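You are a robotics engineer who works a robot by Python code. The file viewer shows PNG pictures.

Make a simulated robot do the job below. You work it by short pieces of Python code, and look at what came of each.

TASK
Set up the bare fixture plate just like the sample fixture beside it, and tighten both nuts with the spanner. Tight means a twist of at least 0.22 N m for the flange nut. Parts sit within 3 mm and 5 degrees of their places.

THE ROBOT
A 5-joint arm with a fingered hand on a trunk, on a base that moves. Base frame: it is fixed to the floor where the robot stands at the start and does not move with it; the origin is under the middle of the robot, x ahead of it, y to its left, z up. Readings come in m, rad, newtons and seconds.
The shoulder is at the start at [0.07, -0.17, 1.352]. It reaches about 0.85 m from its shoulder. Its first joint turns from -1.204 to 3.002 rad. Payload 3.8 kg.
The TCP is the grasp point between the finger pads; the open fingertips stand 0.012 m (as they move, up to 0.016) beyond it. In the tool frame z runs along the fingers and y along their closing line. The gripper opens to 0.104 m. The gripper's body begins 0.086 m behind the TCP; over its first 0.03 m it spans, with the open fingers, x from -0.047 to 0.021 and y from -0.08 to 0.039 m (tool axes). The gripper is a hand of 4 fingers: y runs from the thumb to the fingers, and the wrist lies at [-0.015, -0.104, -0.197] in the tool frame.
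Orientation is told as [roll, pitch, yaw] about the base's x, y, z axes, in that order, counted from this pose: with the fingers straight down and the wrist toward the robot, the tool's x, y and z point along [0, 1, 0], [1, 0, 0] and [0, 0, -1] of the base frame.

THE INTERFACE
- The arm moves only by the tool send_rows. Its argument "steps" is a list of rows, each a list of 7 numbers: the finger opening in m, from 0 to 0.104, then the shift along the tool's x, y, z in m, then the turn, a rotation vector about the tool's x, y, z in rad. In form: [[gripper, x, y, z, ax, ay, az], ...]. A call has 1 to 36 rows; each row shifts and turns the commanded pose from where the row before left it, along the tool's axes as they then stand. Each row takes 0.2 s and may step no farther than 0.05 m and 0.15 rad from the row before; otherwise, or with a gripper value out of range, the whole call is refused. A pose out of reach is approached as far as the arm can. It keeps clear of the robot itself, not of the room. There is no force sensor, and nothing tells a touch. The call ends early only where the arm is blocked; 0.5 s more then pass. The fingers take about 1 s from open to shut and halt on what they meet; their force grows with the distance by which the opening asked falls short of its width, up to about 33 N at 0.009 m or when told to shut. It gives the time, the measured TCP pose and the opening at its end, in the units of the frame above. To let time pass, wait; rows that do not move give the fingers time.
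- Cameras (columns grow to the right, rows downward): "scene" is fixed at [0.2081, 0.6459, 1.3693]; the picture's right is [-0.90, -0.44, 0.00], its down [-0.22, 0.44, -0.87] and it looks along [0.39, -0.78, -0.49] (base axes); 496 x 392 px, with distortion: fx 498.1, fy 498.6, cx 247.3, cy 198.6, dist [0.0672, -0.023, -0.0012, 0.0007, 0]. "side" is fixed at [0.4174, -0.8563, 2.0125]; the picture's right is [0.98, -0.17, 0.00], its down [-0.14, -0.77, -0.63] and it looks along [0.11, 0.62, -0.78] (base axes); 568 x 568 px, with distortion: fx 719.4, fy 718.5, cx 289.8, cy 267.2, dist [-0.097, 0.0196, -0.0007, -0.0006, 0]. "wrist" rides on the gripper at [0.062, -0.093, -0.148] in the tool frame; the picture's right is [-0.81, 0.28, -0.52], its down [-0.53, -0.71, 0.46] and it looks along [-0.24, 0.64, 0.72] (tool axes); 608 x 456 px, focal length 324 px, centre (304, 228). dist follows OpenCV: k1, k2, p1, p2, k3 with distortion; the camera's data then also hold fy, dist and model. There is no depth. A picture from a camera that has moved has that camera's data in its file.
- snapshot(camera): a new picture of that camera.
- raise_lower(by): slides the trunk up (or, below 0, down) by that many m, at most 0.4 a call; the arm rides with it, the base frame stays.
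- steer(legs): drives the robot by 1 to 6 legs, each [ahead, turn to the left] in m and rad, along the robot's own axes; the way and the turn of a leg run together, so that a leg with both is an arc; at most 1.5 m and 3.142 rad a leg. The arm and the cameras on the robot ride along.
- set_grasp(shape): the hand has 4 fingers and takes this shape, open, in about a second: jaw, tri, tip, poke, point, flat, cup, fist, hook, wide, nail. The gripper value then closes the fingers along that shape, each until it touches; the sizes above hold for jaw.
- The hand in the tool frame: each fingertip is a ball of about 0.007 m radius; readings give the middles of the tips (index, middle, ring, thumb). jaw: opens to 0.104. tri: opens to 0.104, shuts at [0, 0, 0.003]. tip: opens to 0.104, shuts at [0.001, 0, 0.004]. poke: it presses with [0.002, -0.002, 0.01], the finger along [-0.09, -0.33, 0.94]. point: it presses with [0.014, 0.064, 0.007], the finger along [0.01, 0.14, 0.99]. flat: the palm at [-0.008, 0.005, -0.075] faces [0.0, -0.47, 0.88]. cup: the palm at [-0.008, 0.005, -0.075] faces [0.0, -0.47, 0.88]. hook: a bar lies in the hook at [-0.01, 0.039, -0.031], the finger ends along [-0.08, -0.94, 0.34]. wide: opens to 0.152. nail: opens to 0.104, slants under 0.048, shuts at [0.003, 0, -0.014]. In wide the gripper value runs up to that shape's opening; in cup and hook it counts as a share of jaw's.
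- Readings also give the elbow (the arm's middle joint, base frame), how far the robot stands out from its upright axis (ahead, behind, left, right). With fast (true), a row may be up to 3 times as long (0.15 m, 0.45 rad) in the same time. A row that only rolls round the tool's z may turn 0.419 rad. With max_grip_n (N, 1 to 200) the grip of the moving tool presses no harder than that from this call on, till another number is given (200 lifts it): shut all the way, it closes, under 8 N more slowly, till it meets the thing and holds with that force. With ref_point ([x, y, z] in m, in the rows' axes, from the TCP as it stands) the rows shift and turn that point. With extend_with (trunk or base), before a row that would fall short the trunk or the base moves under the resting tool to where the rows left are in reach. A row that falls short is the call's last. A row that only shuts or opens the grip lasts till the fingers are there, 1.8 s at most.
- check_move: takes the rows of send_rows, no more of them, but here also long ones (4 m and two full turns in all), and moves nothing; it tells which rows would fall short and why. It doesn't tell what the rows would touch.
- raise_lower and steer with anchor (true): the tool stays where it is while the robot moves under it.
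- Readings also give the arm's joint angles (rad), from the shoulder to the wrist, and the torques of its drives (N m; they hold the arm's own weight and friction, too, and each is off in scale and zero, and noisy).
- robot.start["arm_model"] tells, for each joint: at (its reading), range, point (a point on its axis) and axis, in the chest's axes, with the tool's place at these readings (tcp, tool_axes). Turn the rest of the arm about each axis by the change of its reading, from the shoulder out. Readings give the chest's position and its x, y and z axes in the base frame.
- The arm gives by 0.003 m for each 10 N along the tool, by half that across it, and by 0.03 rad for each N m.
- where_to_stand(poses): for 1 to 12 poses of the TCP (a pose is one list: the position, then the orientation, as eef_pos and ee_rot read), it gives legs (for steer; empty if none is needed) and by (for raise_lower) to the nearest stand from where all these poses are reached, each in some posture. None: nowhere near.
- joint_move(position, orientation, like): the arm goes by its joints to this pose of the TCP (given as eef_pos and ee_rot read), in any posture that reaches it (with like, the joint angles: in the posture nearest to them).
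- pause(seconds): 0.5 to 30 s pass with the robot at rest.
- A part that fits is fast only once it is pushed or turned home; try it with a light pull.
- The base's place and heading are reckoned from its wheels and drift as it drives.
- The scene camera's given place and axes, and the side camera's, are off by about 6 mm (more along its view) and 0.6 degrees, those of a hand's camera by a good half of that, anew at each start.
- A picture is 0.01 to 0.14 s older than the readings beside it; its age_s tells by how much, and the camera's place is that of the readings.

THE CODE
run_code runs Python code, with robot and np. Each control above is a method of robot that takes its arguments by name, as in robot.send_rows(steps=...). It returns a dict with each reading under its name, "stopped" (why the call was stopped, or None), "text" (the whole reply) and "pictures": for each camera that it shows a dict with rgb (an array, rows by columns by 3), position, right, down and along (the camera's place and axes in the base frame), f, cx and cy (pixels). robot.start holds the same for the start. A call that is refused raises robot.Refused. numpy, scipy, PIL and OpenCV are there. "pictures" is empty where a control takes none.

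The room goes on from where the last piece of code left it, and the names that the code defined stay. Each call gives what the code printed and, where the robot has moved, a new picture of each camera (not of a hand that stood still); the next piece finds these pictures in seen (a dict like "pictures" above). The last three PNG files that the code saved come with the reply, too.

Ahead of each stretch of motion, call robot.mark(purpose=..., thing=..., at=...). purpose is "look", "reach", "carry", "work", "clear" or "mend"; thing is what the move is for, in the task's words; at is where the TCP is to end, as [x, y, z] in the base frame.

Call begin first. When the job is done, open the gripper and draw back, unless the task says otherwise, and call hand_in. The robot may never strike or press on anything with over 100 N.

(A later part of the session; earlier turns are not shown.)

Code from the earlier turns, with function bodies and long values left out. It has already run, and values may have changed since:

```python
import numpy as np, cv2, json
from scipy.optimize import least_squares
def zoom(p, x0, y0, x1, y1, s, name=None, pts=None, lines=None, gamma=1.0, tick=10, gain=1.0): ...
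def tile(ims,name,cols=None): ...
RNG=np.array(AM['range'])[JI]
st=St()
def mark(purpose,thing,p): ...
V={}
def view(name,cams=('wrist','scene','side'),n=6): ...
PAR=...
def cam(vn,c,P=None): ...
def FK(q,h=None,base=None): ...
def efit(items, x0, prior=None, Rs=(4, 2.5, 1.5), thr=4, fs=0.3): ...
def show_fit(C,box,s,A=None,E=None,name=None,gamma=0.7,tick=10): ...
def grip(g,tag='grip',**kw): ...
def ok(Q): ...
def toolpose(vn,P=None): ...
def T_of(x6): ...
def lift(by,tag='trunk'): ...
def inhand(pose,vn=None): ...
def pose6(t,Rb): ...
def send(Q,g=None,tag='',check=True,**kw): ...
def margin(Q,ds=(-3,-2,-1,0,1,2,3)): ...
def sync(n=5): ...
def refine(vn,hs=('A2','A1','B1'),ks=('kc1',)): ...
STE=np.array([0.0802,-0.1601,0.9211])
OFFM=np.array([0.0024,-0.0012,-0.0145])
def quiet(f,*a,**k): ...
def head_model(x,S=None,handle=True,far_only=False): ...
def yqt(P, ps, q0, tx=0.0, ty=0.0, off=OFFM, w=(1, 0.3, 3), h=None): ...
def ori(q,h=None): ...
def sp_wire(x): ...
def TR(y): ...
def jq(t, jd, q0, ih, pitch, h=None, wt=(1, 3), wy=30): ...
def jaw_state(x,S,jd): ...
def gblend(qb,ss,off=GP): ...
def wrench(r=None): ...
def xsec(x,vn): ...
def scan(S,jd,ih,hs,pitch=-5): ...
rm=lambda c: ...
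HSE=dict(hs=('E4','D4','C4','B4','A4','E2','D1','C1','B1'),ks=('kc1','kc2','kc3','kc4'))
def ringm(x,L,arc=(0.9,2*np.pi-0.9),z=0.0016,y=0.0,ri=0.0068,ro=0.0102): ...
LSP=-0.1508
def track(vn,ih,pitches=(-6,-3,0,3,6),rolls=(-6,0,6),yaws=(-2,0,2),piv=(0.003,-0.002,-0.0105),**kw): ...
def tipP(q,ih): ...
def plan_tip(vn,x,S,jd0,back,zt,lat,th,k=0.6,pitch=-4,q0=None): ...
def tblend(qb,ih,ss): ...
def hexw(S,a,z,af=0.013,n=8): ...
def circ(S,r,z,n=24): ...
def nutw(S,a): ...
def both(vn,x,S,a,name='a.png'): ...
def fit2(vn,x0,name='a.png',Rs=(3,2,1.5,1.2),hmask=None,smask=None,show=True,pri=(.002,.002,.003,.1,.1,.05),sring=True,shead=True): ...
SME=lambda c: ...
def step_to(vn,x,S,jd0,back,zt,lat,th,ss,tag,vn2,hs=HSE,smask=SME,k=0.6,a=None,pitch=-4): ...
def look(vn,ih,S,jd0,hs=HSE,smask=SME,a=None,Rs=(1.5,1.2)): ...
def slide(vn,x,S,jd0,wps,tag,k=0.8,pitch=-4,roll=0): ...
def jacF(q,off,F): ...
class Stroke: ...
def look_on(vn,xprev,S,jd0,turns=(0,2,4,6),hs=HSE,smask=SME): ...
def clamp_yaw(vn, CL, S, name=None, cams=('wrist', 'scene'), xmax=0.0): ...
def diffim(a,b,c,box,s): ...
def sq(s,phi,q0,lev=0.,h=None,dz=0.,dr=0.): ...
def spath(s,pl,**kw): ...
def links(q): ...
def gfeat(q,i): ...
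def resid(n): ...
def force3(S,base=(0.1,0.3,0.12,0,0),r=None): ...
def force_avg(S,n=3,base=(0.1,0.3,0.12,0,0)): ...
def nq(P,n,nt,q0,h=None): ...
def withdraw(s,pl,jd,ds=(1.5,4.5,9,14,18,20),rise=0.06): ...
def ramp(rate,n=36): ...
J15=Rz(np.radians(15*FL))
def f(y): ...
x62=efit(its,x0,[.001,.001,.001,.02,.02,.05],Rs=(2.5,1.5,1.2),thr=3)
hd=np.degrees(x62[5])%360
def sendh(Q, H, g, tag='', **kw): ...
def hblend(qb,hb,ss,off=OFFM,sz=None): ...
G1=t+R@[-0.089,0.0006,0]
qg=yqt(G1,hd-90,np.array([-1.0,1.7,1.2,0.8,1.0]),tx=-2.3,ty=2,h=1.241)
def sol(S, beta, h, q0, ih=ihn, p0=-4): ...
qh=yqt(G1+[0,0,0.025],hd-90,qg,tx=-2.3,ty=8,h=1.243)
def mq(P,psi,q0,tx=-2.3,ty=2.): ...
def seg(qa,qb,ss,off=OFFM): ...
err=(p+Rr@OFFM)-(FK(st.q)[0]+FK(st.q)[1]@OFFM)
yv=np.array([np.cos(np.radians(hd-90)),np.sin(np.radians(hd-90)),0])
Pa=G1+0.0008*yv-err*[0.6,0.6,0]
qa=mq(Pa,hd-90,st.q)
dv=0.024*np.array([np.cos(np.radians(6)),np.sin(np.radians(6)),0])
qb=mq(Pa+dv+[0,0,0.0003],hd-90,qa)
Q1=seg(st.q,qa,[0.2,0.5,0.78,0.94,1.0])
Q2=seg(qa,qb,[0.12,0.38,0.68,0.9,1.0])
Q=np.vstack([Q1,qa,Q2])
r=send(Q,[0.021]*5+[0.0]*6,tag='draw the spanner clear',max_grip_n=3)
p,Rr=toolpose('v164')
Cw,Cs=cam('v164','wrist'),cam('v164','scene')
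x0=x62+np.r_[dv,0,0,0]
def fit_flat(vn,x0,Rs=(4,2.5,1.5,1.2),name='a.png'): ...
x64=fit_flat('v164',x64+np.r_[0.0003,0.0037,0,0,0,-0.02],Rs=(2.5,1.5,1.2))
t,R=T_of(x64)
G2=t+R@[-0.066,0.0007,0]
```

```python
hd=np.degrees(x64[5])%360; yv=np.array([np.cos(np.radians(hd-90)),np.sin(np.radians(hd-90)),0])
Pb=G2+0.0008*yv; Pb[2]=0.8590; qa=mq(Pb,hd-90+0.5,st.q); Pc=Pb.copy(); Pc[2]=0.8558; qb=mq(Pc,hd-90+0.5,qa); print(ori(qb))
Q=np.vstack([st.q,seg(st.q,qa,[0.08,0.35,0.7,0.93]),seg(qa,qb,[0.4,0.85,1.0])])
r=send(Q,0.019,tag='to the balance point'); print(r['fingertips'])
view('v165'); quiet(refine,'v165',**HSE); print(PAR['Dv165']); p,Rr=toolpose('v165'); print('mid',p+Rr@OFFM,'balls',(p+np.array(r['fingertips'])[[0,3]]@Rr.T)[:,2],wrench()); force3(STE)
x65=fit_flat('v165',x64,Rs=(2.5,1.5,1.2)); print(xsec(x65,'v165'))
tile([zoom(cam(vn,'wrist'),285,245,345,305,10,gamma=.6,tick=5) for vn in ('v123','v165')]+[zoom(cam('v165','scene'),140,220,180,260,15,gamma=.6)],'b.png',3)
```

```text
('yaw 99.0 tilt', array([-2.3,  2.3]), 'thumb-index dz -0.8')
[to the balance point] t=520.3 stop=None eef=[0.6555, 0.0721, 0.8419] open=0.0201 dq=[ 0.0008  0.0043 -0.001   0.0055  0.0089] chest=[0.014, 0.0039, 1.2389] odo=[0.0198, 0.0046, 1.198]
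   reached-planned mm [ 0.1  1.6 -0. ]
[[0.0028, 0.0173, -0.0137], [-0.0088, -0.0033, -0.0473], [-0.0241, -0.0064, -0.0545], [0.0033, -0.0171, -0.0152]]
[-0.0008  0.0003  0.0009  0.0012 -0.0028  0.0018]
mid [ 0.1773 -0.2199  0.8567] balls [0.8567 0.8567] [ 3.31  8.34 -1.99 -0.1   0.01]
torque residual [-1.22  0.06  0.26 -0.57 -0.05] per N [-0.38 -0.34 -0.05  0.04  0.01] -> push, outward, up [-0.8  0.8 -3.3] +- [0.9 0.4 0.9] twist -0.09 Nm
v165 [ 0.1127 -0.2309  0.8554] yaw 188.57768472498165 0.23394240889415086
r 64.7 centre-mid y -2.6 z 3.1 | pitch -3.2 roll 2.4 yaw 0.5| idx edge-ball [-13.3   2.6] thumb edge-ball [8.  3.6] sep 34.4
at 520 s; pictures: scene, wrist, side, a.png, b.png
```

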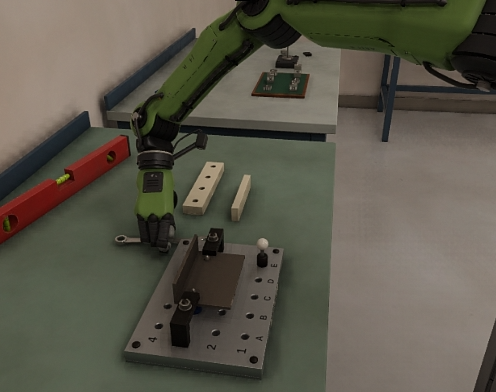

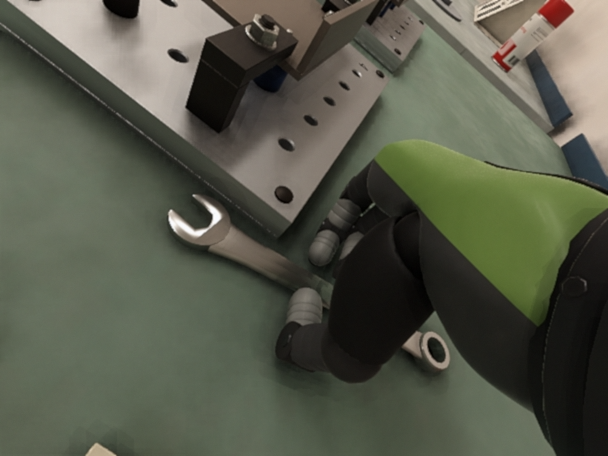

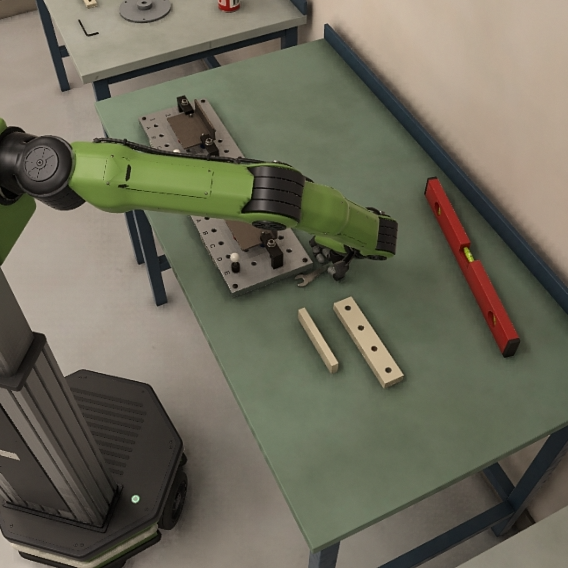

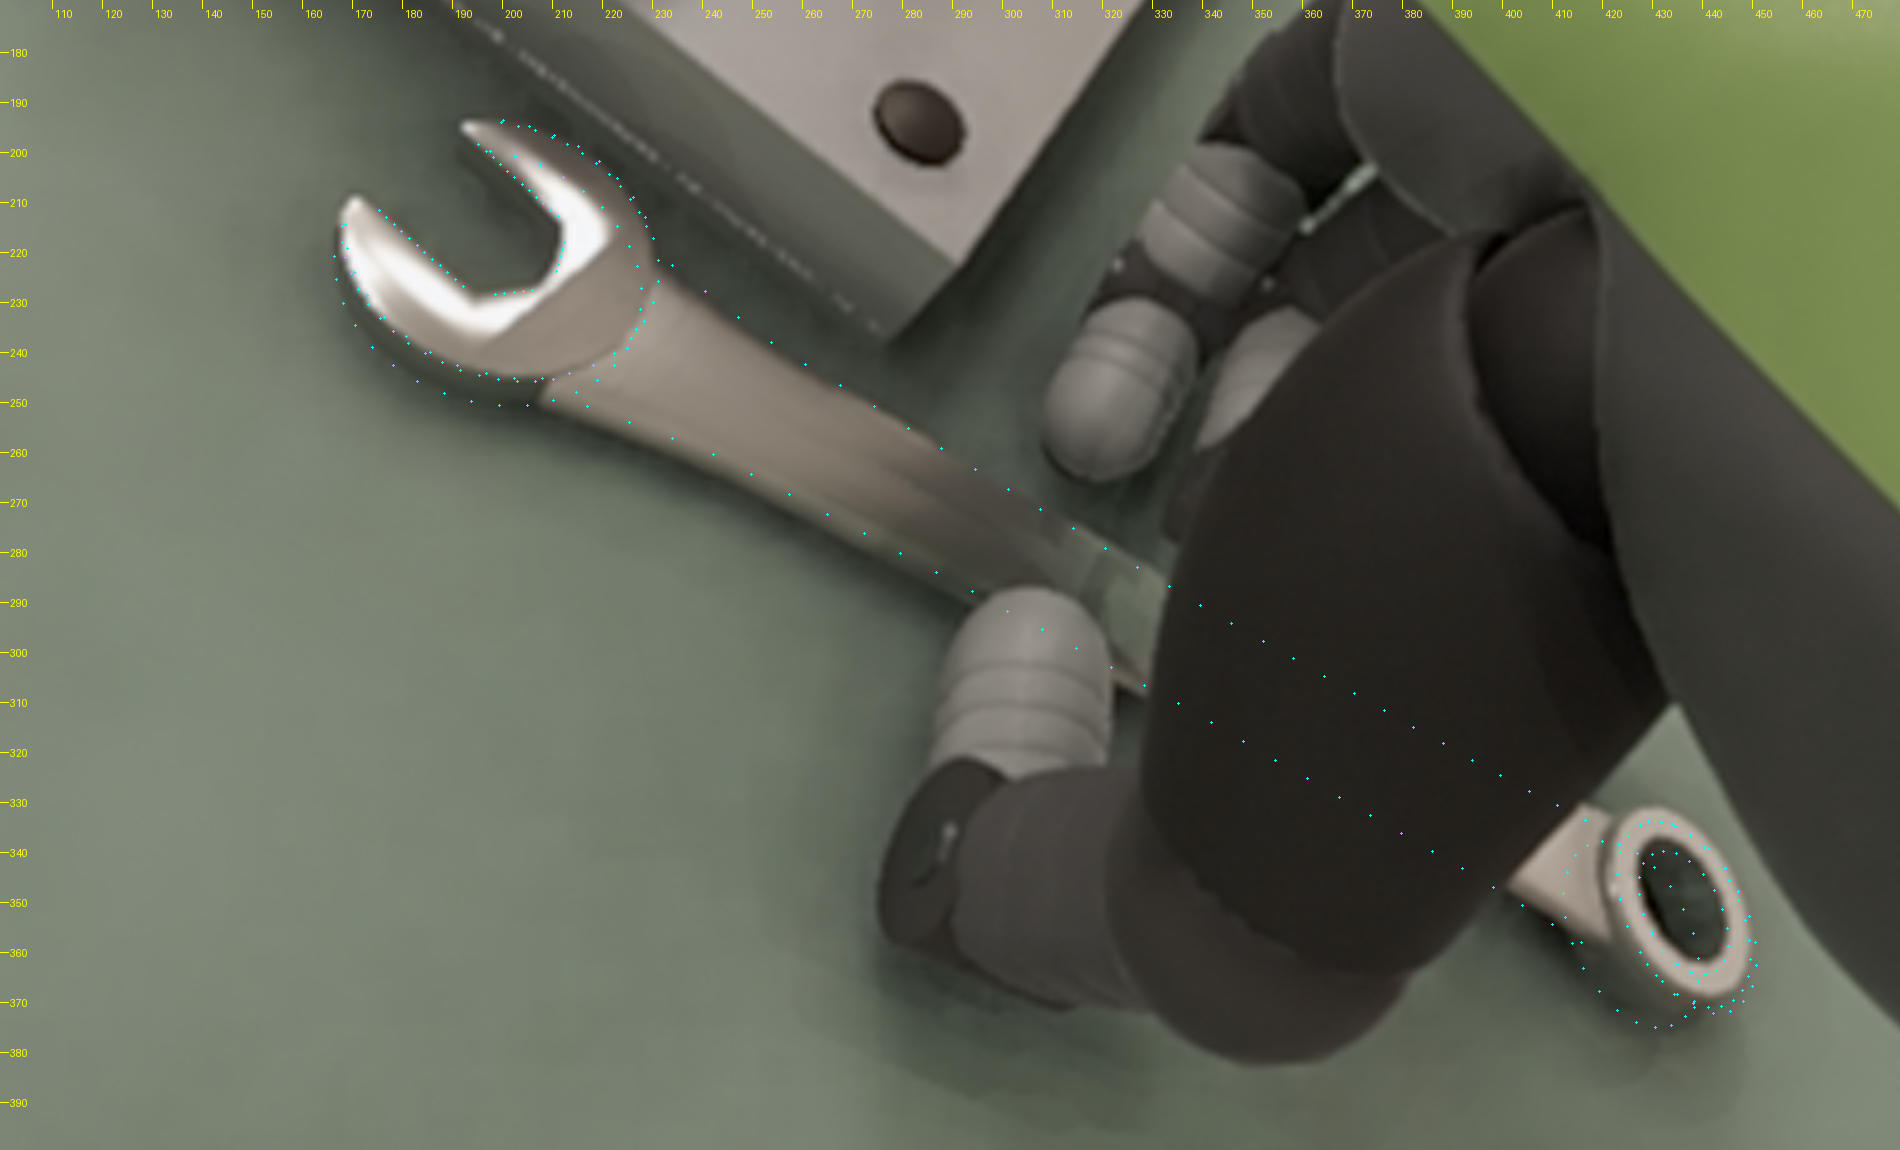

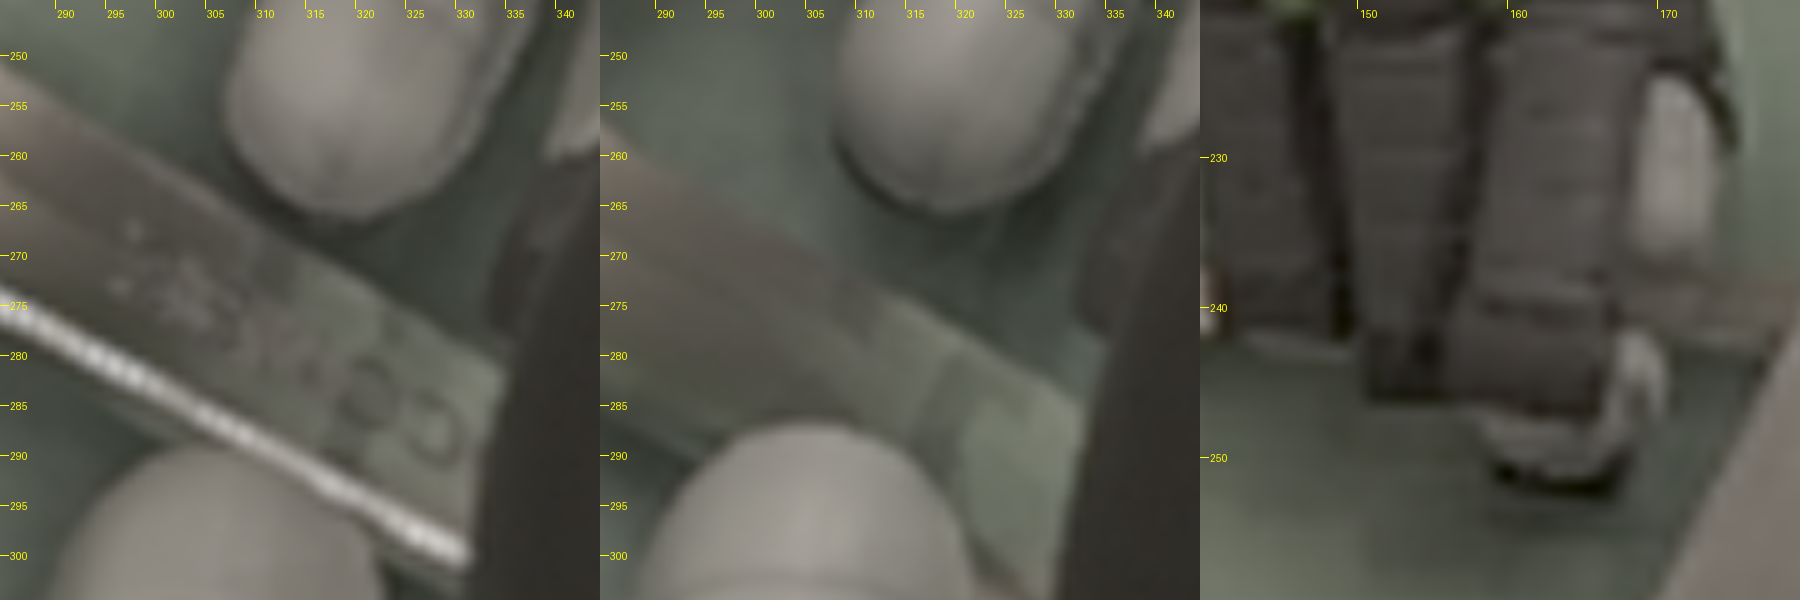

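```python
r=grip(0.0,'shut',max_grip_n=7); view('v166'); PAR['Dv166']=PAR['Dv165'].copy()
Pm=FK(st.q)[0]+FK(st.q)[1]@OFFM; qb=mq(Pm+[0.001,-0.001,0.024],hd-90+0.5,st.q,ty=8); Q=seg(st.q,qb,[0.1,0.3,0.55,0.8,1.0]); print(ori(qb))
mark('carry','spanner',Pm+[0,0,0.024])
r=send(Q,0.0,tag='lift the spanner',max_grip_n=5); print(r['fingertips'])
view('v167'); quiet(refine,'v167',**HSE); print(PAR['Dv167'])
ih=inhand(x65,'v165'); x67=track('v167',ih,pitches=(-18,-15,-12,-9,-6,-3,0,3),rolls=(-20,-14,-8,-2,4),yaws=(-4,-2,0,2),shead=False); print(jaw_state(x67,STE,173.1))
Cw=cam('v167','wrist'); show_fit(Cw,(120,170,480,400),5,np.vstack([sp_wire(x67),head_model(x67,handle=False)[0],ringm(x67,LSP)[0]]),name='a.png')
tile([zoom(cam(vn,'wrist'),285,245,345,305,10,gamma=.6,tick=5) for vn in ('v127','v166','v167')],'b.png',3); show_fit(cam('v167','scene'),(105,205,225,255),14,sp_wire(x67),name='c.png',gamma=.6)
```

```text
[shut] t=521.2 stop=None eef=[0.6567, 0.0743, 0.8419] open=0.0118 dq=[ 0.0008  0.0043 -0.001   0.0035  0.0089] chest=[0.0154, 0.0057, 1.2394] odo=[0.0198, 0.0047, 1.198]
[[0.0037, 0.011, -0.0144], [-0.0088, -0.0038, -0.0492], [-0.0244, -0.0066, -0.0571], [0.0034, -0.0142, -0.017]]
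('yaw 98.9 tilt', array([-2.3,  8.1]), 'thumb-index dz -0.8')
[lift the spanner] t=522.9 stop=None eef=[0.6559, 0.0725, 0.8654] open=0.0074 dq=[ 0.0025  0.0007  0.0098 -0.0126  0.0003] chest=[0.0167, 0.0038, 1.2431] odo=[0.0198, 0.0046, 1.198]
   reached-planned mm [-0.   2.6  3. ]
[[0.0034, 0.0094, -0.0144], [-0.0075, -0.0033, -0.0572], [-0.0251, -0.0052, -0.0634], [0.0034, -0.0129, -0.0148]]
[ 0.0001 -0.0003 -0.0013  0.0002 -0.0027  0.0016]
v167 res 0.18 n 149 [ 0.1128 -0.2299  0.876 ]
   r 64.8 centre-mid y 2.2 z 6.5 | pitch -8.1 roll -10.9 yaw -0.2| idx edge-ball [-2.4  5.1] thumb edge-ball [6.9 8. ] sep 22.3
back 40.5 lat(centre) 64.4 lat(tips) 64.7 | yaw err 1.4 pitch 3.1 roll -12.9 | tip bottoms 869.5 872.4 centre bottom 870.4
at 523 s; pictures: scene, wrist, side, a.png, b.png, c.png
```

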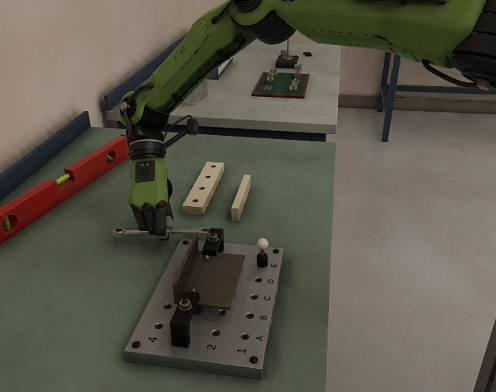

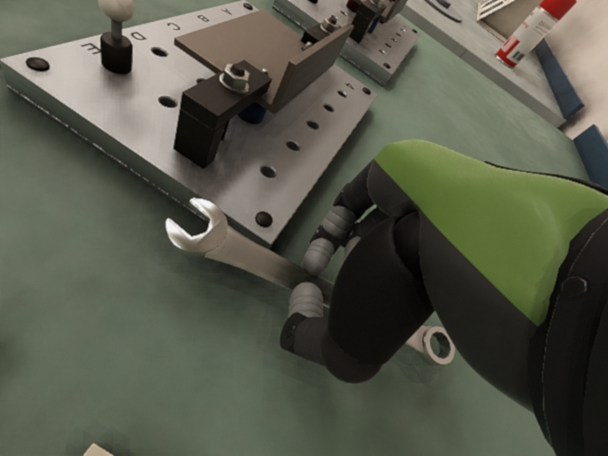

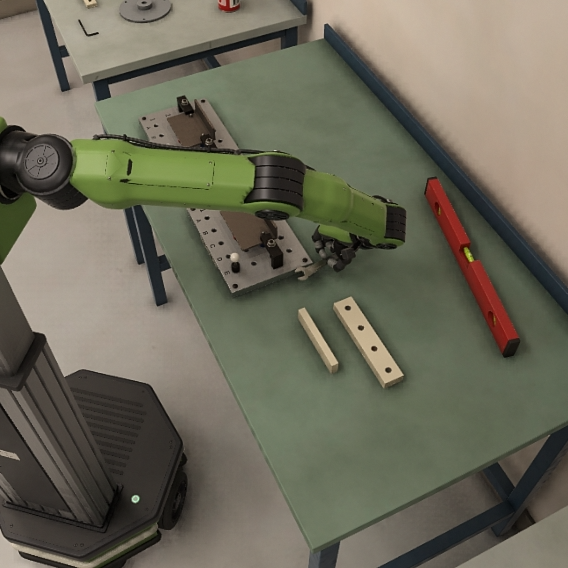

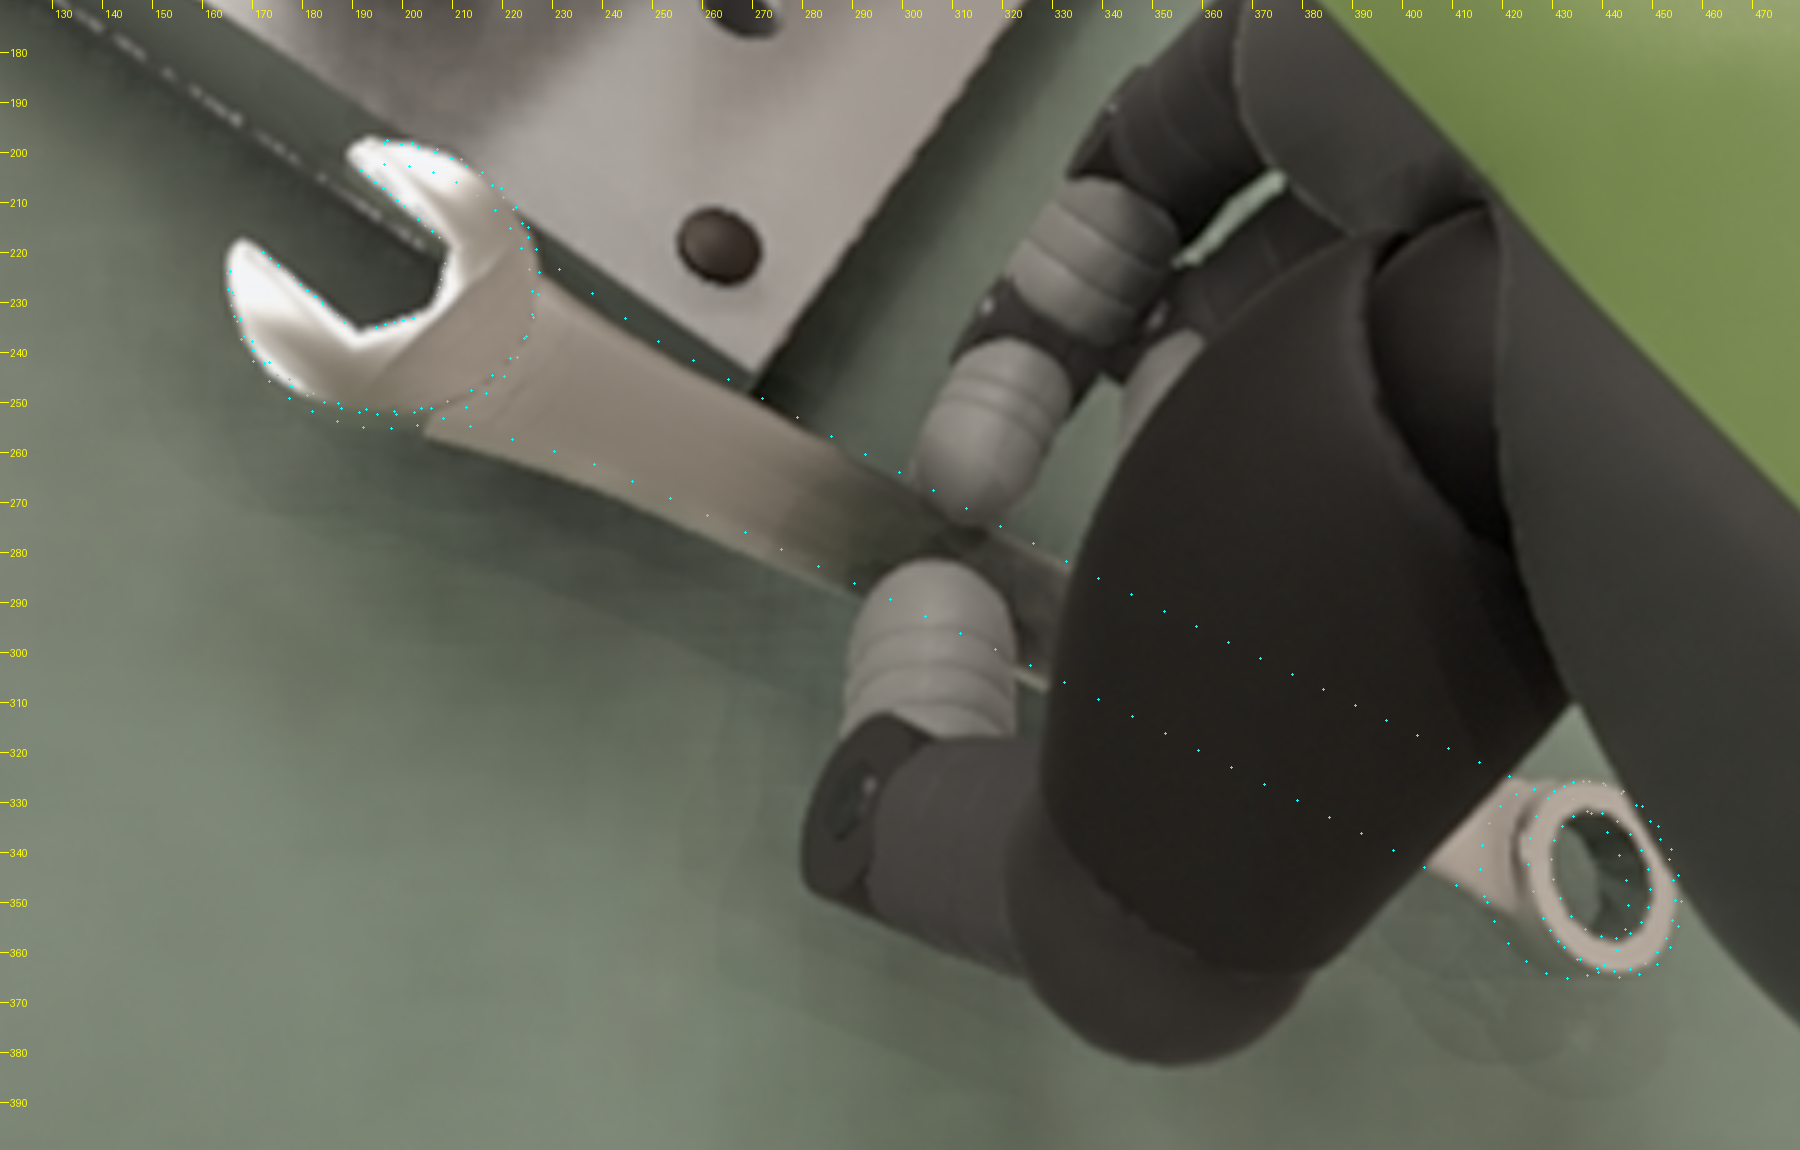

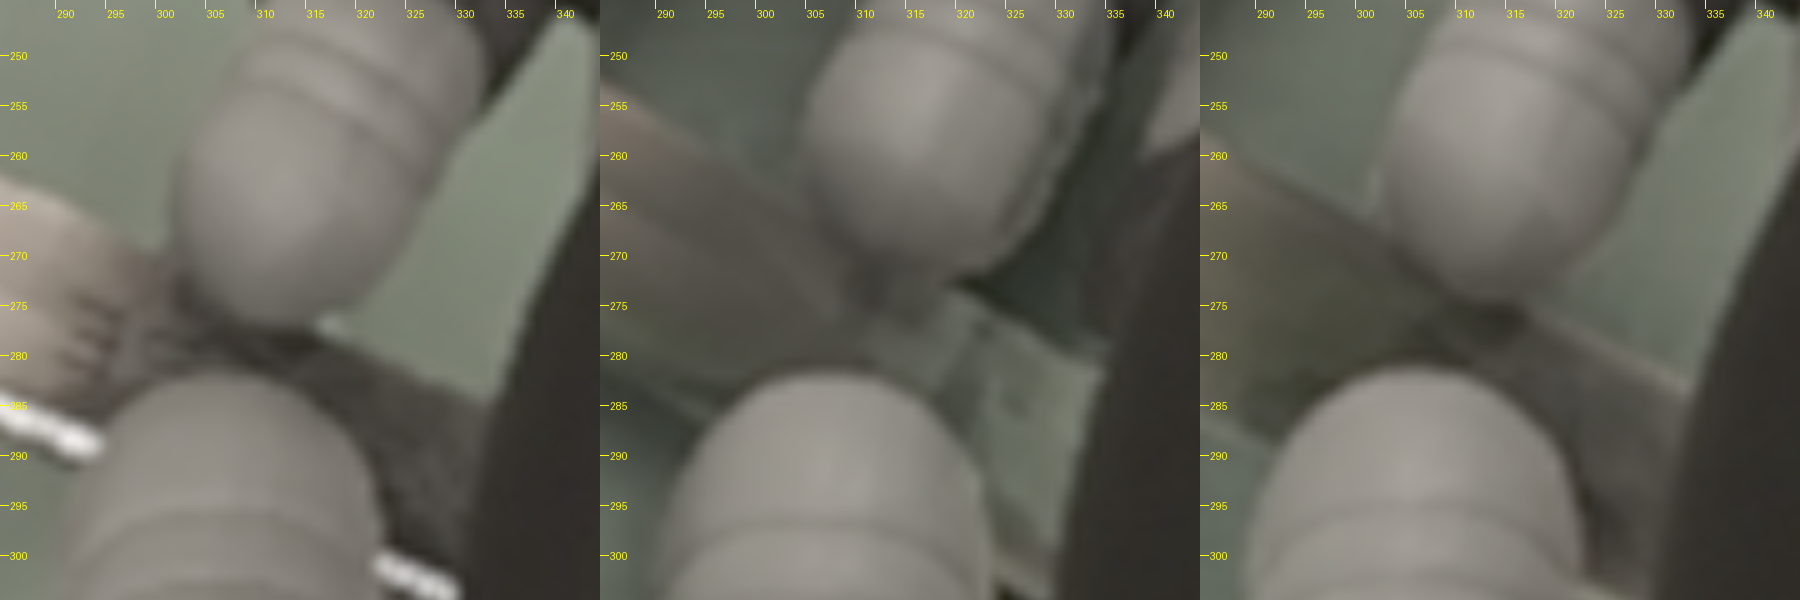

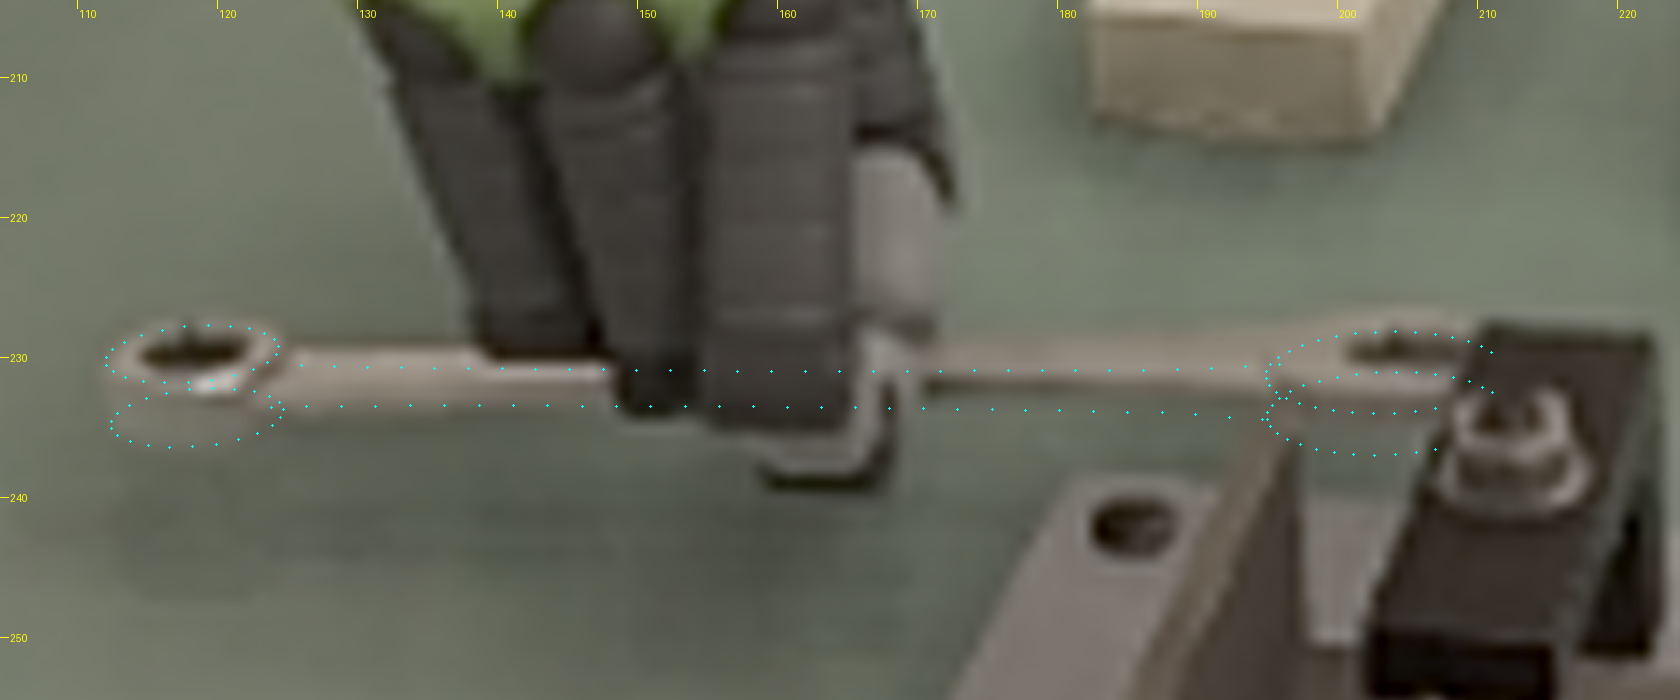

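```python
import inspect
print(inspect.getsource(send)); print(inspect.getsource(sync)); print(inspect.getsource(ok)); 
print(st.q, st.h, st.g, st.r['opening'], st.r['fingertips'], st.r['trunk travel left (down, up)'] if 'trunk travel left (down, up)' in st.r else None)
from PIL import Image
Image.fromarray(np.clip(V['v167']['wrist']['rgb'] if isinstance(V['v167']['wrist'],dict) else V['v167']['wrist'],0,255).astype('uint8')).resize((1216,912)).save('a.png')
Image.fromarray(np.clip(V['v167']['scene']['rgb'],0,255).astype('uint8')).resize((992,784)).save('b.png')
Image.fromarray(np.clip(V['v167']['side']['rgb'],0,255).astype('uint8')).resize((1136,1136)).save('c.png')
print(xsec(x67,'v167'))
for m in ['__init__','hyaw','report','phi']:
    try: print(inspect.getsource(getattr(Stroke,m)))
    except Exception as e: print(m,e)
```

```text
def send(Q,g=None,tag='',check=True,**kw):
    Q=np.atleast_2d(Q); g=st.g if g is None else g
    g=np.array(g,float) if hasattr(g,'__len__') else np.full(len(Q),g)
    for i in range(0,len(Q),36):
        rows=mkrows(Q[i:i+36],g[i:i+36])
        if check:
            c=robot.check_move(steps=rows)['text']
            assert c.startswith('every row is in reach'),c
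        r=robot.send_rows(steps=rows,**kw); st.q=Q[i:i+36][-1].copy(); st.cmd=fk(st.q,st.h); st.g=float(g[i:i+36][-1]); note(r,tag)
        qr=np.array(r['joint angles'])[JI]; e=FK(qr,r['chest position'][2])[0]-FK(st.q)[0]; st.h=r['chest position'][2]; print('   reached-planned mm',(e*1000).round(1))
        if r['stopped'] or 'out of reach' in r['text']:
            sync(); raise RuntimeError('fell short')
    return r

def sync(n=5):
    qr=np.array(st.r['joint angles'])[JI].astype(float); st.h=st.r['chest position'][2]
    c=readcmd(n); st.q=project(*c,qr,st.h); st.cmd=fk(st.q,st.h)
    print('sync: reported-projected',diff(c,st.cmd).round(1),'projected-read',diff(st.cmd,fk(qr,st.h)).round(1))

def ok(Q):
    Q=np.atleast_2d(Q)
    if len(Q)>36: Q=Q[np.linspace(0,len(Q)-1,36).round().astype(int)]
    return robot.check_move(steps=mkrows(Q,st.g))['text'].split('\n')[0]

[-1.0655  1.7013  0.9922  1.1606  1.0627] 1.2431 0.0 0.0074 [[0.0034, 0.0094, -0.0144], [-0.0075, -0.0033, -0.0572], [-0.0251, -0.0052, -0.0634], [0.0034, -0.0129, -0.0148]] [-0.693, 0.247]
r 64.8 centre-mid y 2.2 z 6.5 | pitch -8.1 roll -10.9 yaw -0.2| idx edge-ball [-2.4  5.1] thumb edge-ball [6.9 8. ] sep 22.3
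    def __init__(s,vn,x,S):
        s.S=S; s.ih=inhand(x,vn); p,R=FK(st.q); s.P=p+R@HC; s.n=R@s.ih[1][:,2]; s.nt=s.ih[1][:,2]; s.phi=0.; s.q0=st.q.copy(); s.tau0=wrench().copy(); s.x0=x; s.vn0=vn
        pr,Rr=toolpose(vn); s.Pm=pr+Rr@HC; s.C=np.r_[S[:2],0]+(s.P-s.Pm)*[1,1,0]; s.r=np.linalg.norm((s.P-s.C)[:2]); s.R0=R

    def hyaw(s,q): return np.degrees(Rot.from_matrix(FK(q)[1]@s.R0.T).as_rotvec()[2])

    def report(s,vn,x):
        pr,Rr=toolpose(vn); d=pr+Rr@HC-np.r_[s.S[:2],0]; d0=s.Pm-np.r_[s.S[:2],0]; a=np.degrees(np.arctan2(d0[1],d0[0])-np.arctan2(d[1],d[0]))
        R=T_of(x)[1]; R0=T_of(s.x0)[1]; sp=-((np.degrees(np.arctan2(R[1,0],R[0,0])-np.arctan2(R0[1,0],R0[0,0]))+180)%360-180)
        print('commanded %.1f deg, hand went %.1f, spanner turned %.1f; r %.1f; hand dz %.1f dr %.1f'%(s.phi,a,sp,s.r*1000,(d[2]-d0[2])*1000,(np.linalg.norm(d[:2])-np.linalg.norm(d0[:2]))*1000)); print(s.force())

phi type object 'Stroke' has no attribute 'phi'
at 523 s; pictures: a.png, b.png, c.png
```

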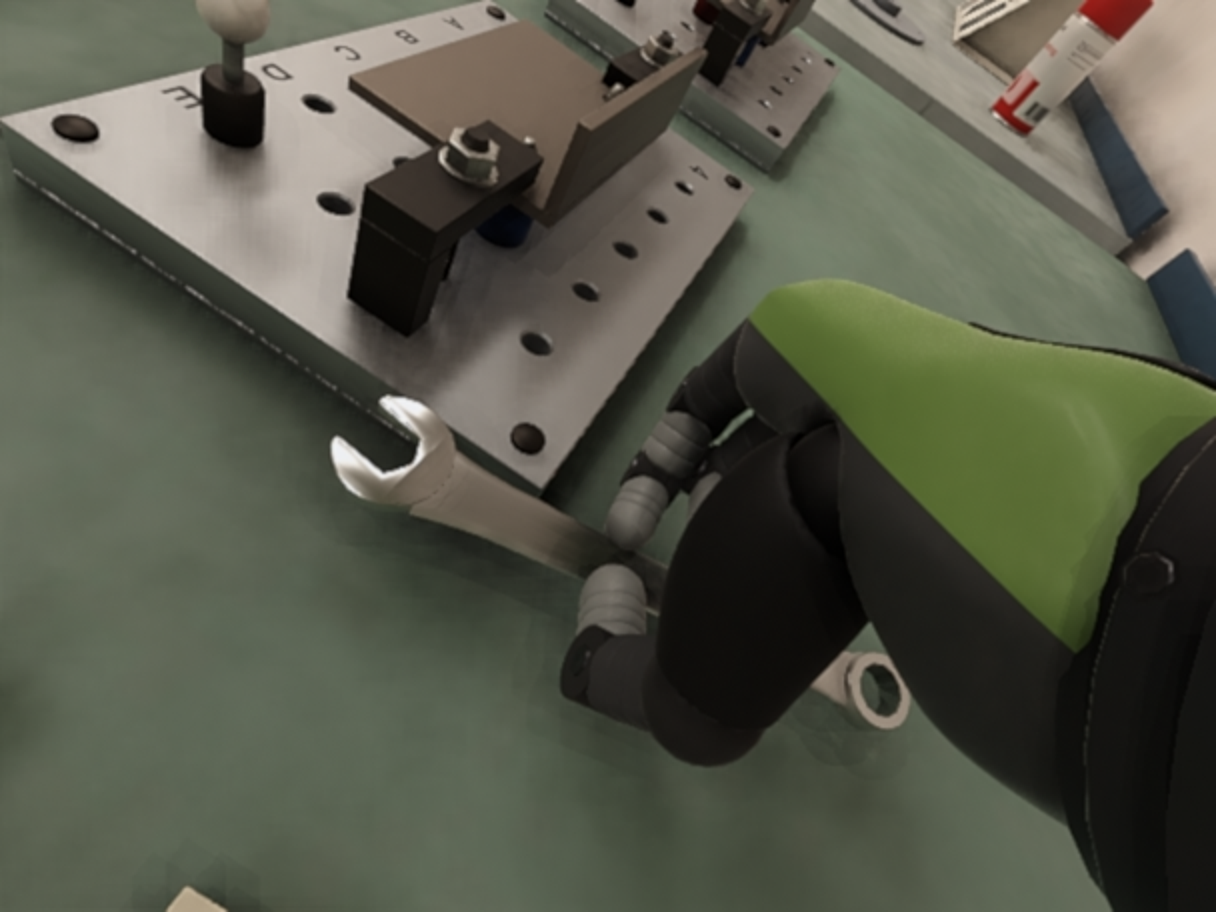

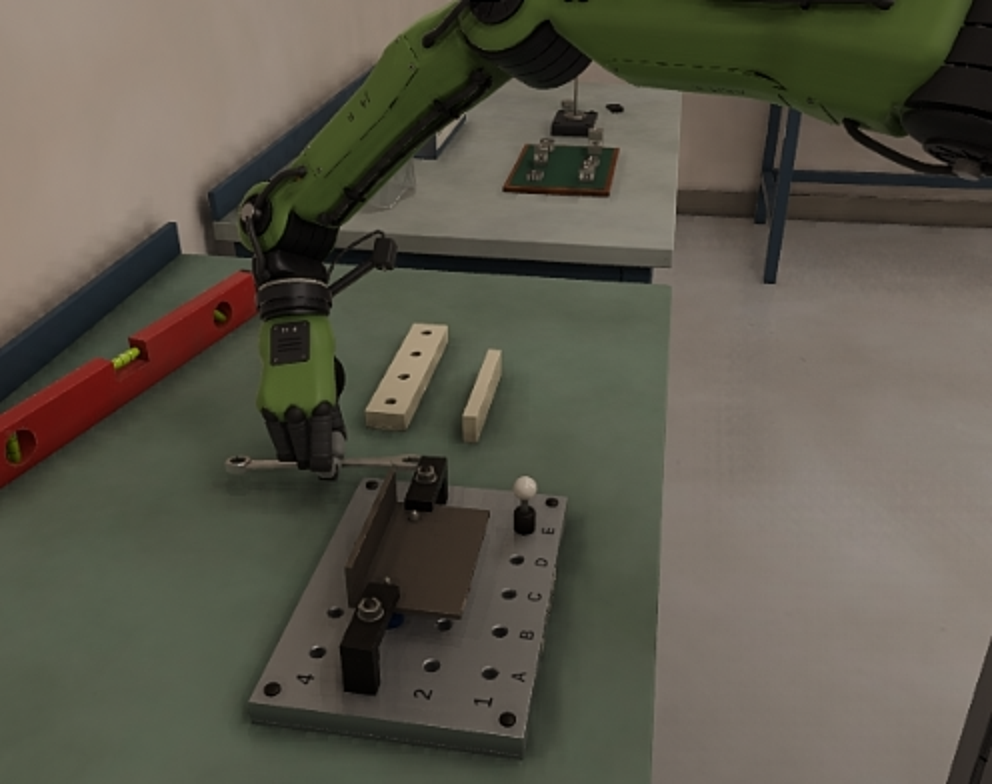

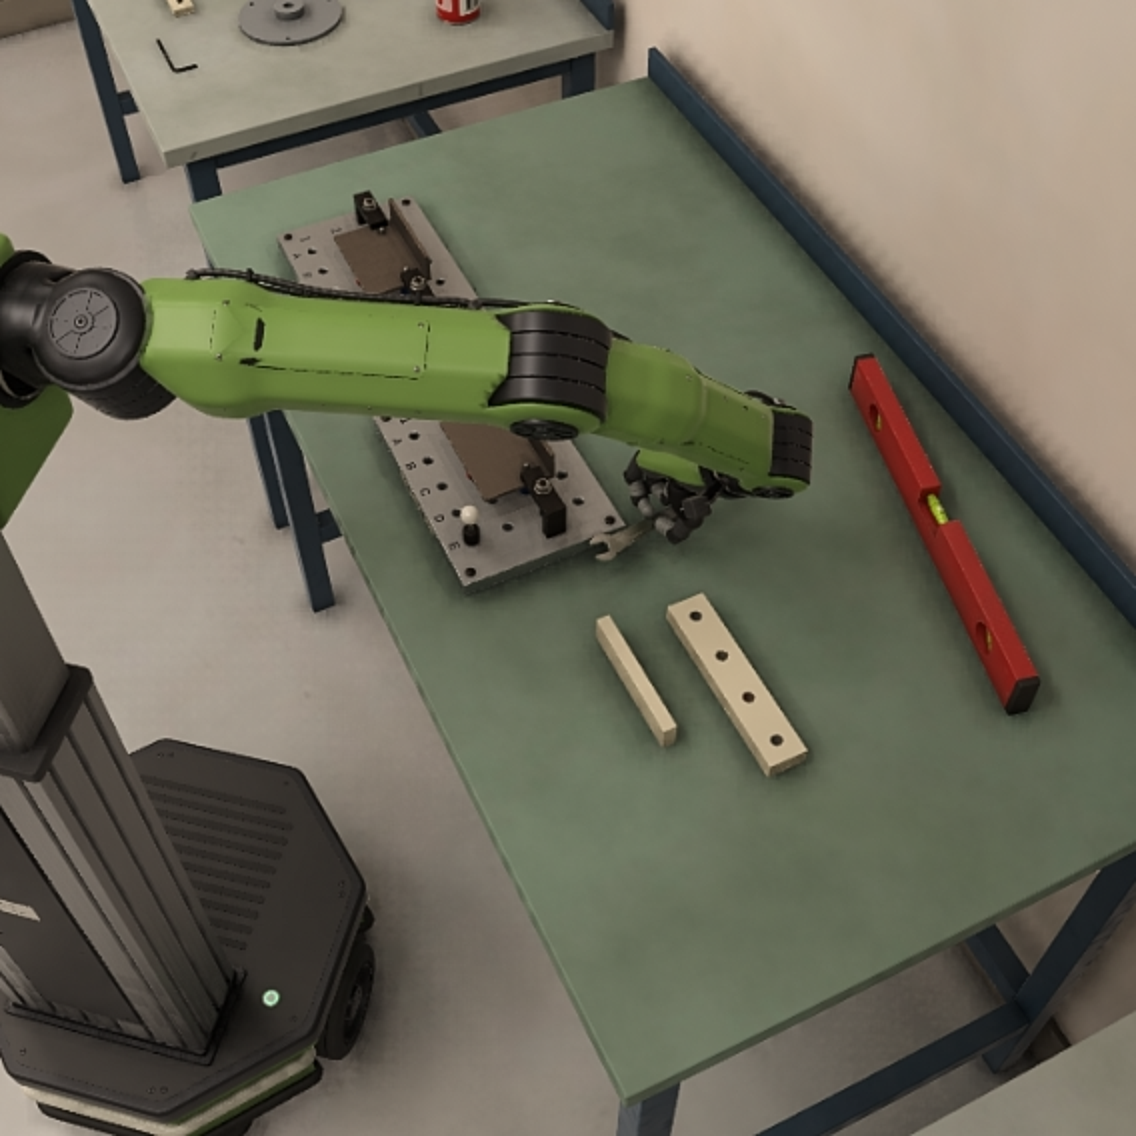

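```python
C=cam('v167','wrist'); d=x67[:3]-C['position']; d/=np.linalg.norm(d)
x67b=x67.copy()
y=fit2('v167',x67,Rs=(1.5,1.2),smask=None,pri=(.002,.002,.002,.06,.06,.03))
ih=inhand(y,'v167')
import dis
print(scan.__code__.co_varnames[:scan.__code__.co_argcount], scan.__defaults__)
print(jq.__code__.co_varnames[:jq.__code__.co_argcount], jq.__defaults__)
print(st.h, st.r['chest position'], st.r['trunk travel left (down, up)'])
r=scan(STE,173.1,ih,[1.26,1.28,1.30,1.32,1.34])
```

```text
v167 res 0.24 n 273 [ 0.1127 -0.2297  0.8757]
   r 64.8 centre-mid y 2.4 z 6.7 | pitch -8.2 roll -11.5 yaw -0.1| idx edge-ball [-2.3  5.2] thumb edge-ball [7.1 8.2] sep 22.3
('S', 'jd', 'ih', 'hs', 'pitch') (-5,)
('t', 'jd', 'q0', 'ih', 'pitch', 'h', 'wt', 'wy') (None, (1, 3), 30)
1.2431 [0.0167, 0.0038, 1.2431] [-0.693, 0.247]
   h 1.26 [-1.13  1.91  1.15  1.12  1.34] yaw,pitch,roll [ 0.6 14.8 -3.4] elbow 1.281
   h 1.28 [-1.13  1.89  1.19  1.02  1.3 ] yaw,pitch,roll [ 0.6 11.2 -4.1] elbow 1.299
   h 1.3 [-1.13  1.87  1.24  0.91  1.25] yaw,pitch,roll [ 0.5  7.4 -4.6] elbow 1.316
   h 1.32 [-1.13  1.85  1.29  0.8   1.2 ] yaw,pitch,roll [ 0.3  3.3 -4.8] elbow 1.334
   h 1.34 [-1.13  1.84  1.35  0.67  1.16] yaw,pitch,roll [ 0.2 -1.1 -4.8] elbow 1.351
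at 523 s; pictures: none, as the robot has not moved
```

```python
r=scan(STE,173.1,ih,[1.35,1.36,1.37,1.38,1.39,1.40])
for h in (1.34,1.36,1.38,1.40):
    q=np.array([-1.1,1.84,1.35,0.67,1.16]); print('h',h)
    for b in (8,2,-4,-10,-16,-22):
        q,e,c=sol(STE,b,h,q,ih); print('   ',b,q.round(2),'pitch,roll,dyaw',e.round(1),round(c,2))
print(RNG)
```

```text
h 1.35 [-1.13  1.83  1.38  0.6   1.13] yaw,pitch,roll [ 0.  -3.5 -4.6] elbow 1.360
   h 1.36 [-1.13  1.82  1.41  0.52  1.1 ] yaw,pitch,roll [-0.1 -6.1 -4.3] elbow 1.369
   h 1.37 [-1.13  1.81  1.45  0.44  1.08] yaw,pitch,roll [-0.1 -8.9 -3.9] elbow 1.377
   h 1.38 [-1.13  1.8   1.5   0.35  1.05] yaw,pitch,roll [ -0.2 -11.9  -3.3] elbow 1.386
   h 1.39 [-1.13  1.79  1.55  0.23  1.02] yaw,pitch,roll [ -0.2 -15.5  -2.4] elbow 1.395
   h 1.4 [-1.13  1.78  1.61  0.09  0.98] yaw,pitch,roll [ -0.2 -20.1  -1.1] elbow 1.404
h 1.34
    8 [-1.12  1.82  1.35  0.64  1.27] pitch,roll,dyaw [ 0.2 -3.9  6.7] 1.3
    2 [-1.12  1.8   1.34  0.64  1.33] pitch,roll,dyaw [ 1.7 -3.2  5.4] 1.07
    -4 [-1.12  1.78  1.33  0.64  1.39] pitch,roll,dyaw [ 3.2 -2.5  3.6] 0.9
    -10 [-1.12  1.76  1.32  0.66  1.39] pitch,roll,dyaw [ 4.  -2.4 -1.8] 1.0
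    -16 [-1.12  1.74  1.31  0.66  1.43] pitch,roll,dyaw [ 5.3 -1.5 -4.6] 1.16
    -22 [-1.12  1.71  1.3   0.66  1.5 ] pitch,roll,dyaw [ 7.  -0.1 -5.6] 1.37
h 1.36
    8 [-1.12  1.8   1.42  0.5   1.2 ] pitch,roll,dyaw [-5.  -3.5  6.1] 1.17
    2 [-1.12  1.78  1.41  0.49  1.28] pitch,roll,dyaw [-3.4 -3.1  5.3] 1.03
    -4 [-1.12  1.76  1.39  0.49  1.35] pitch,roll,dyaw [-1.7 -2.6  4.4] 0.86
    -10 [-1.12  1.74  1.38  0.49  1.42] pitch,roll,dyaw [-0.  -2.   3.3] 0.66
    -16 [-1.12  1.72  1.37  0.5   1.45] pitch,roll,dyaw [ 1.4 -1.6  0.1] 0.67
    -22 [-1.12  1.7   1.36  0.51  1.48] pitch,roll,dyaw [ 2.7 -1.1 -3.3] 0.84
h 1.38
    8 [-1.12  1.78  1.5   0.33  1.12] pitch,roll,dyaw [-11.1  -2.7   4.9] 0.88
    2 [-1.12  1.76  1.49  0.32  1.21] pitch,roll,dyaw [-9.4 -2.6  4.6] 0.86
    -4 [-1.12  1.74  1.47  0.32  1.29] pitch,roll,dyaw [-7.7 -2.4  4.2] 0.81
    -10 [-1.12  1.72  1.46  0.32  1.37] pitch,roll,dyaw [-5.8 -2.2  3.7] 0.72
    -16 [-1.12  1.7   1.45  0.32  1.44] pitch,roll,dyaw [-3.9 -1.8  3. ] 0.6
    -22 [-1.12  1.68  1.44  0.32  1.51] pitch,roll,dyaw [-1.9 -1.3  2. ] 0.42
h 1.4
    8 [-1.12  1.76  1.62  0.07  1.08] pitch,roll,dyaw [-18.8  -0.1   6. ] 9
    2 [-1.12  1.75  1.6   0.07  1.16] pitch,roll,dyaw [-17.1  -0.7   5.5] 1.64
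    -4 [-1.12  1.73  1.58  0.08  1.24] pitch,roll,dyaw [-15.3  -1.3   5. ] 1.42
    -10 [-1.12  1.71  1.57  0.09  1.31] pitch,roll,dyaw [-13.4  -1.7   4.3] 1.17
    -16 [-1.12  1.69  1.55  0.09  1.39] pitch,roll,dyaw [-11.3  -1.9   3.8] 0.91
    -22 [-1.12  1.66  1.54  0.1   1.47] pitch,roll,dyaw [-9.1 -1.9  3.3] 0.64
[[-1.1519  2.9671]
 [-0.4014  2.5656]
 [ 0.0349  2.5133]
 [-2.0071  2.0071]
 [-3.002   3.002 ]]
at 523 s; pictures: none, as the robot has not moved
```

```python
def jqs(S,jd,q0,ih,h,z=0.9198,q1=None,lo=-1.125,wr=3,wp=0.3,pitch=-3):
    def ang(q):
        p,R=FK(q,h); M=R@ih[1]@J15; return p+R@ih[0],np.degrees([(np.arctan2(M[1,0],M[0,0])-np.radians(jd)+np.pi)%(2*np.pi)-np.pi,np.arcsin(M[2,0]),np.arcsin(M[2,1])])
    def f(q): t,a=ang(q); return np.r_[(t-np.r_[S[:2],z])*3000,a[0]*10,(a[1]-pitch)*wp*0.1,a[2]*wr*0.1]
    L=RNG[:,0]+.02; L[0]=lo; q=least_squares(f,np.clip(q0,L+1e-3,RNG[:,1]-.03),bounds=(L,RNG[:,1]-.02),xtol=1e-10,ftol=1e-10).x; return q,ang(q)[1]
for h in (1.35,1.36,1.37):
    q=np.array([-1.1,1.84,1.35,0.67,1.16]); print('h',h)
    for jd in (173.1,168,163,158,153,148,143):
        q,a=jqs(STE,jd,q,ih,h); p,R=FK(q,h); print('  ',jd,q.round(2),a.round(1),'tool z',R[:,2].round(2))
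```

```text
h 1.35
   173.1 [-1.12  1.82  1.38  0.61  1.13] [-0.  -3.4 -5.2] tool z [-0.04 -0.14 -0.99]
   168 [-1.12  1.8   1.37  0.6   1.2 ] [-0.  -1.9 -4.4] tool z [-0.08 -0.14 -0.99]
   163 [-1.12  1.78  1.36  0.59  1.28] [-0.  -0.5 -3.6] tool z [-0.12 -0.14 -0.98]
   158 [-1.12  1.76  1.35  0.58  1.35] [-0.   1.  -2.7] tool z [-0.17 -0.13 -0.98]
   153 [-1.12  1.75  1.34  0.58  1.42] [-0.   2.6 -1.7] tool z [-0.21 -0.12 -0.97]
   148 [-1.12  1.73  1.34  0.57  1.5 ] [-0.   4.1 -0.7] tool z [-0.25 -0.1  -0.96]
   143 [-1.12  1.7   1.33  0.57  1.56] [0.  5.8 0. ] tool z [-0.29 -0.07 -0.96]
h 1.36
   173.1 [-1.12  1.81  1.41  0.53  1.1 ] [-0.  -5.9 -4.9] tool z [-0.   -0.15 -0.99]
   168 [-1.12  1.79  1.4   0.52  1.17] [-0.  -4.5 -4.3] tool z [-0.04 -0.15 -0.99]
   163 [-1.12  1.77  1.39  0.52  1.25] [-0.  -3.  -3.6] tool z [-0.08 -0.15 -0.99]
   158 [-1.12  1.76  1.38  0.51  1.32] [-0.  -1.5 -2.9] tool z [-0.12 -0.15 -0.98]
   153 [-1.12  1.74  1.38  0.51  1.4 ] [-0.   0.  -2.1] tool z [-0.17 -0.13 -0.98]
   148 [-1.12  1.72  1.37  0.5   1.47] [-0.   1.6 -1.2] tool z [-0.21 -0.12 -0.97]
   143 [-1.12  1.7   1.36  0.5   1.54] [-0.   3.3 -0.2] tool z [-0.25 -0.1  -0.96]
h 1.37
   173.1 [-1.12  1.8   1.45  0.45  1.07] [-0.  -8.7 -4.5] tool z [ 0.05 -0.16 -0.99]
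   168 [-1.12  1.78  1.44  0.44  1.14] [-0.  -7.3 -4.1] tool z [ 0.01 -0.16 -0.99]
   163 [-1.12  1.77  1.43  0.44  1.22] [-0.  -5.8 -3.6] tool z [-0.04 -0.17 -0.99]
   158 [-1.12  1.75  1.42  0.43  1.29] [-0.  -4.3 -3. ] tool z [-0.08 -0.16 -0.98]
   153 [-1.12  1.73  1.41  0.43  1.37] [-0.  -2.7 -2.4] tool z [-0.12 -0.15 -0.98]
   148 [-1.12  1.71  1.41  0.42  1.44] [-0.  -1.1 -1.7] tool z [-0.16 -0.14 -0.98]
   143 [-1.12  1.69  1.4   0.42  1.51] [-0.   0.6 -0.8] tool z [-0.21 -0.11 -0.97]
at 523 s; pictures: none, as the robot has not moved
```

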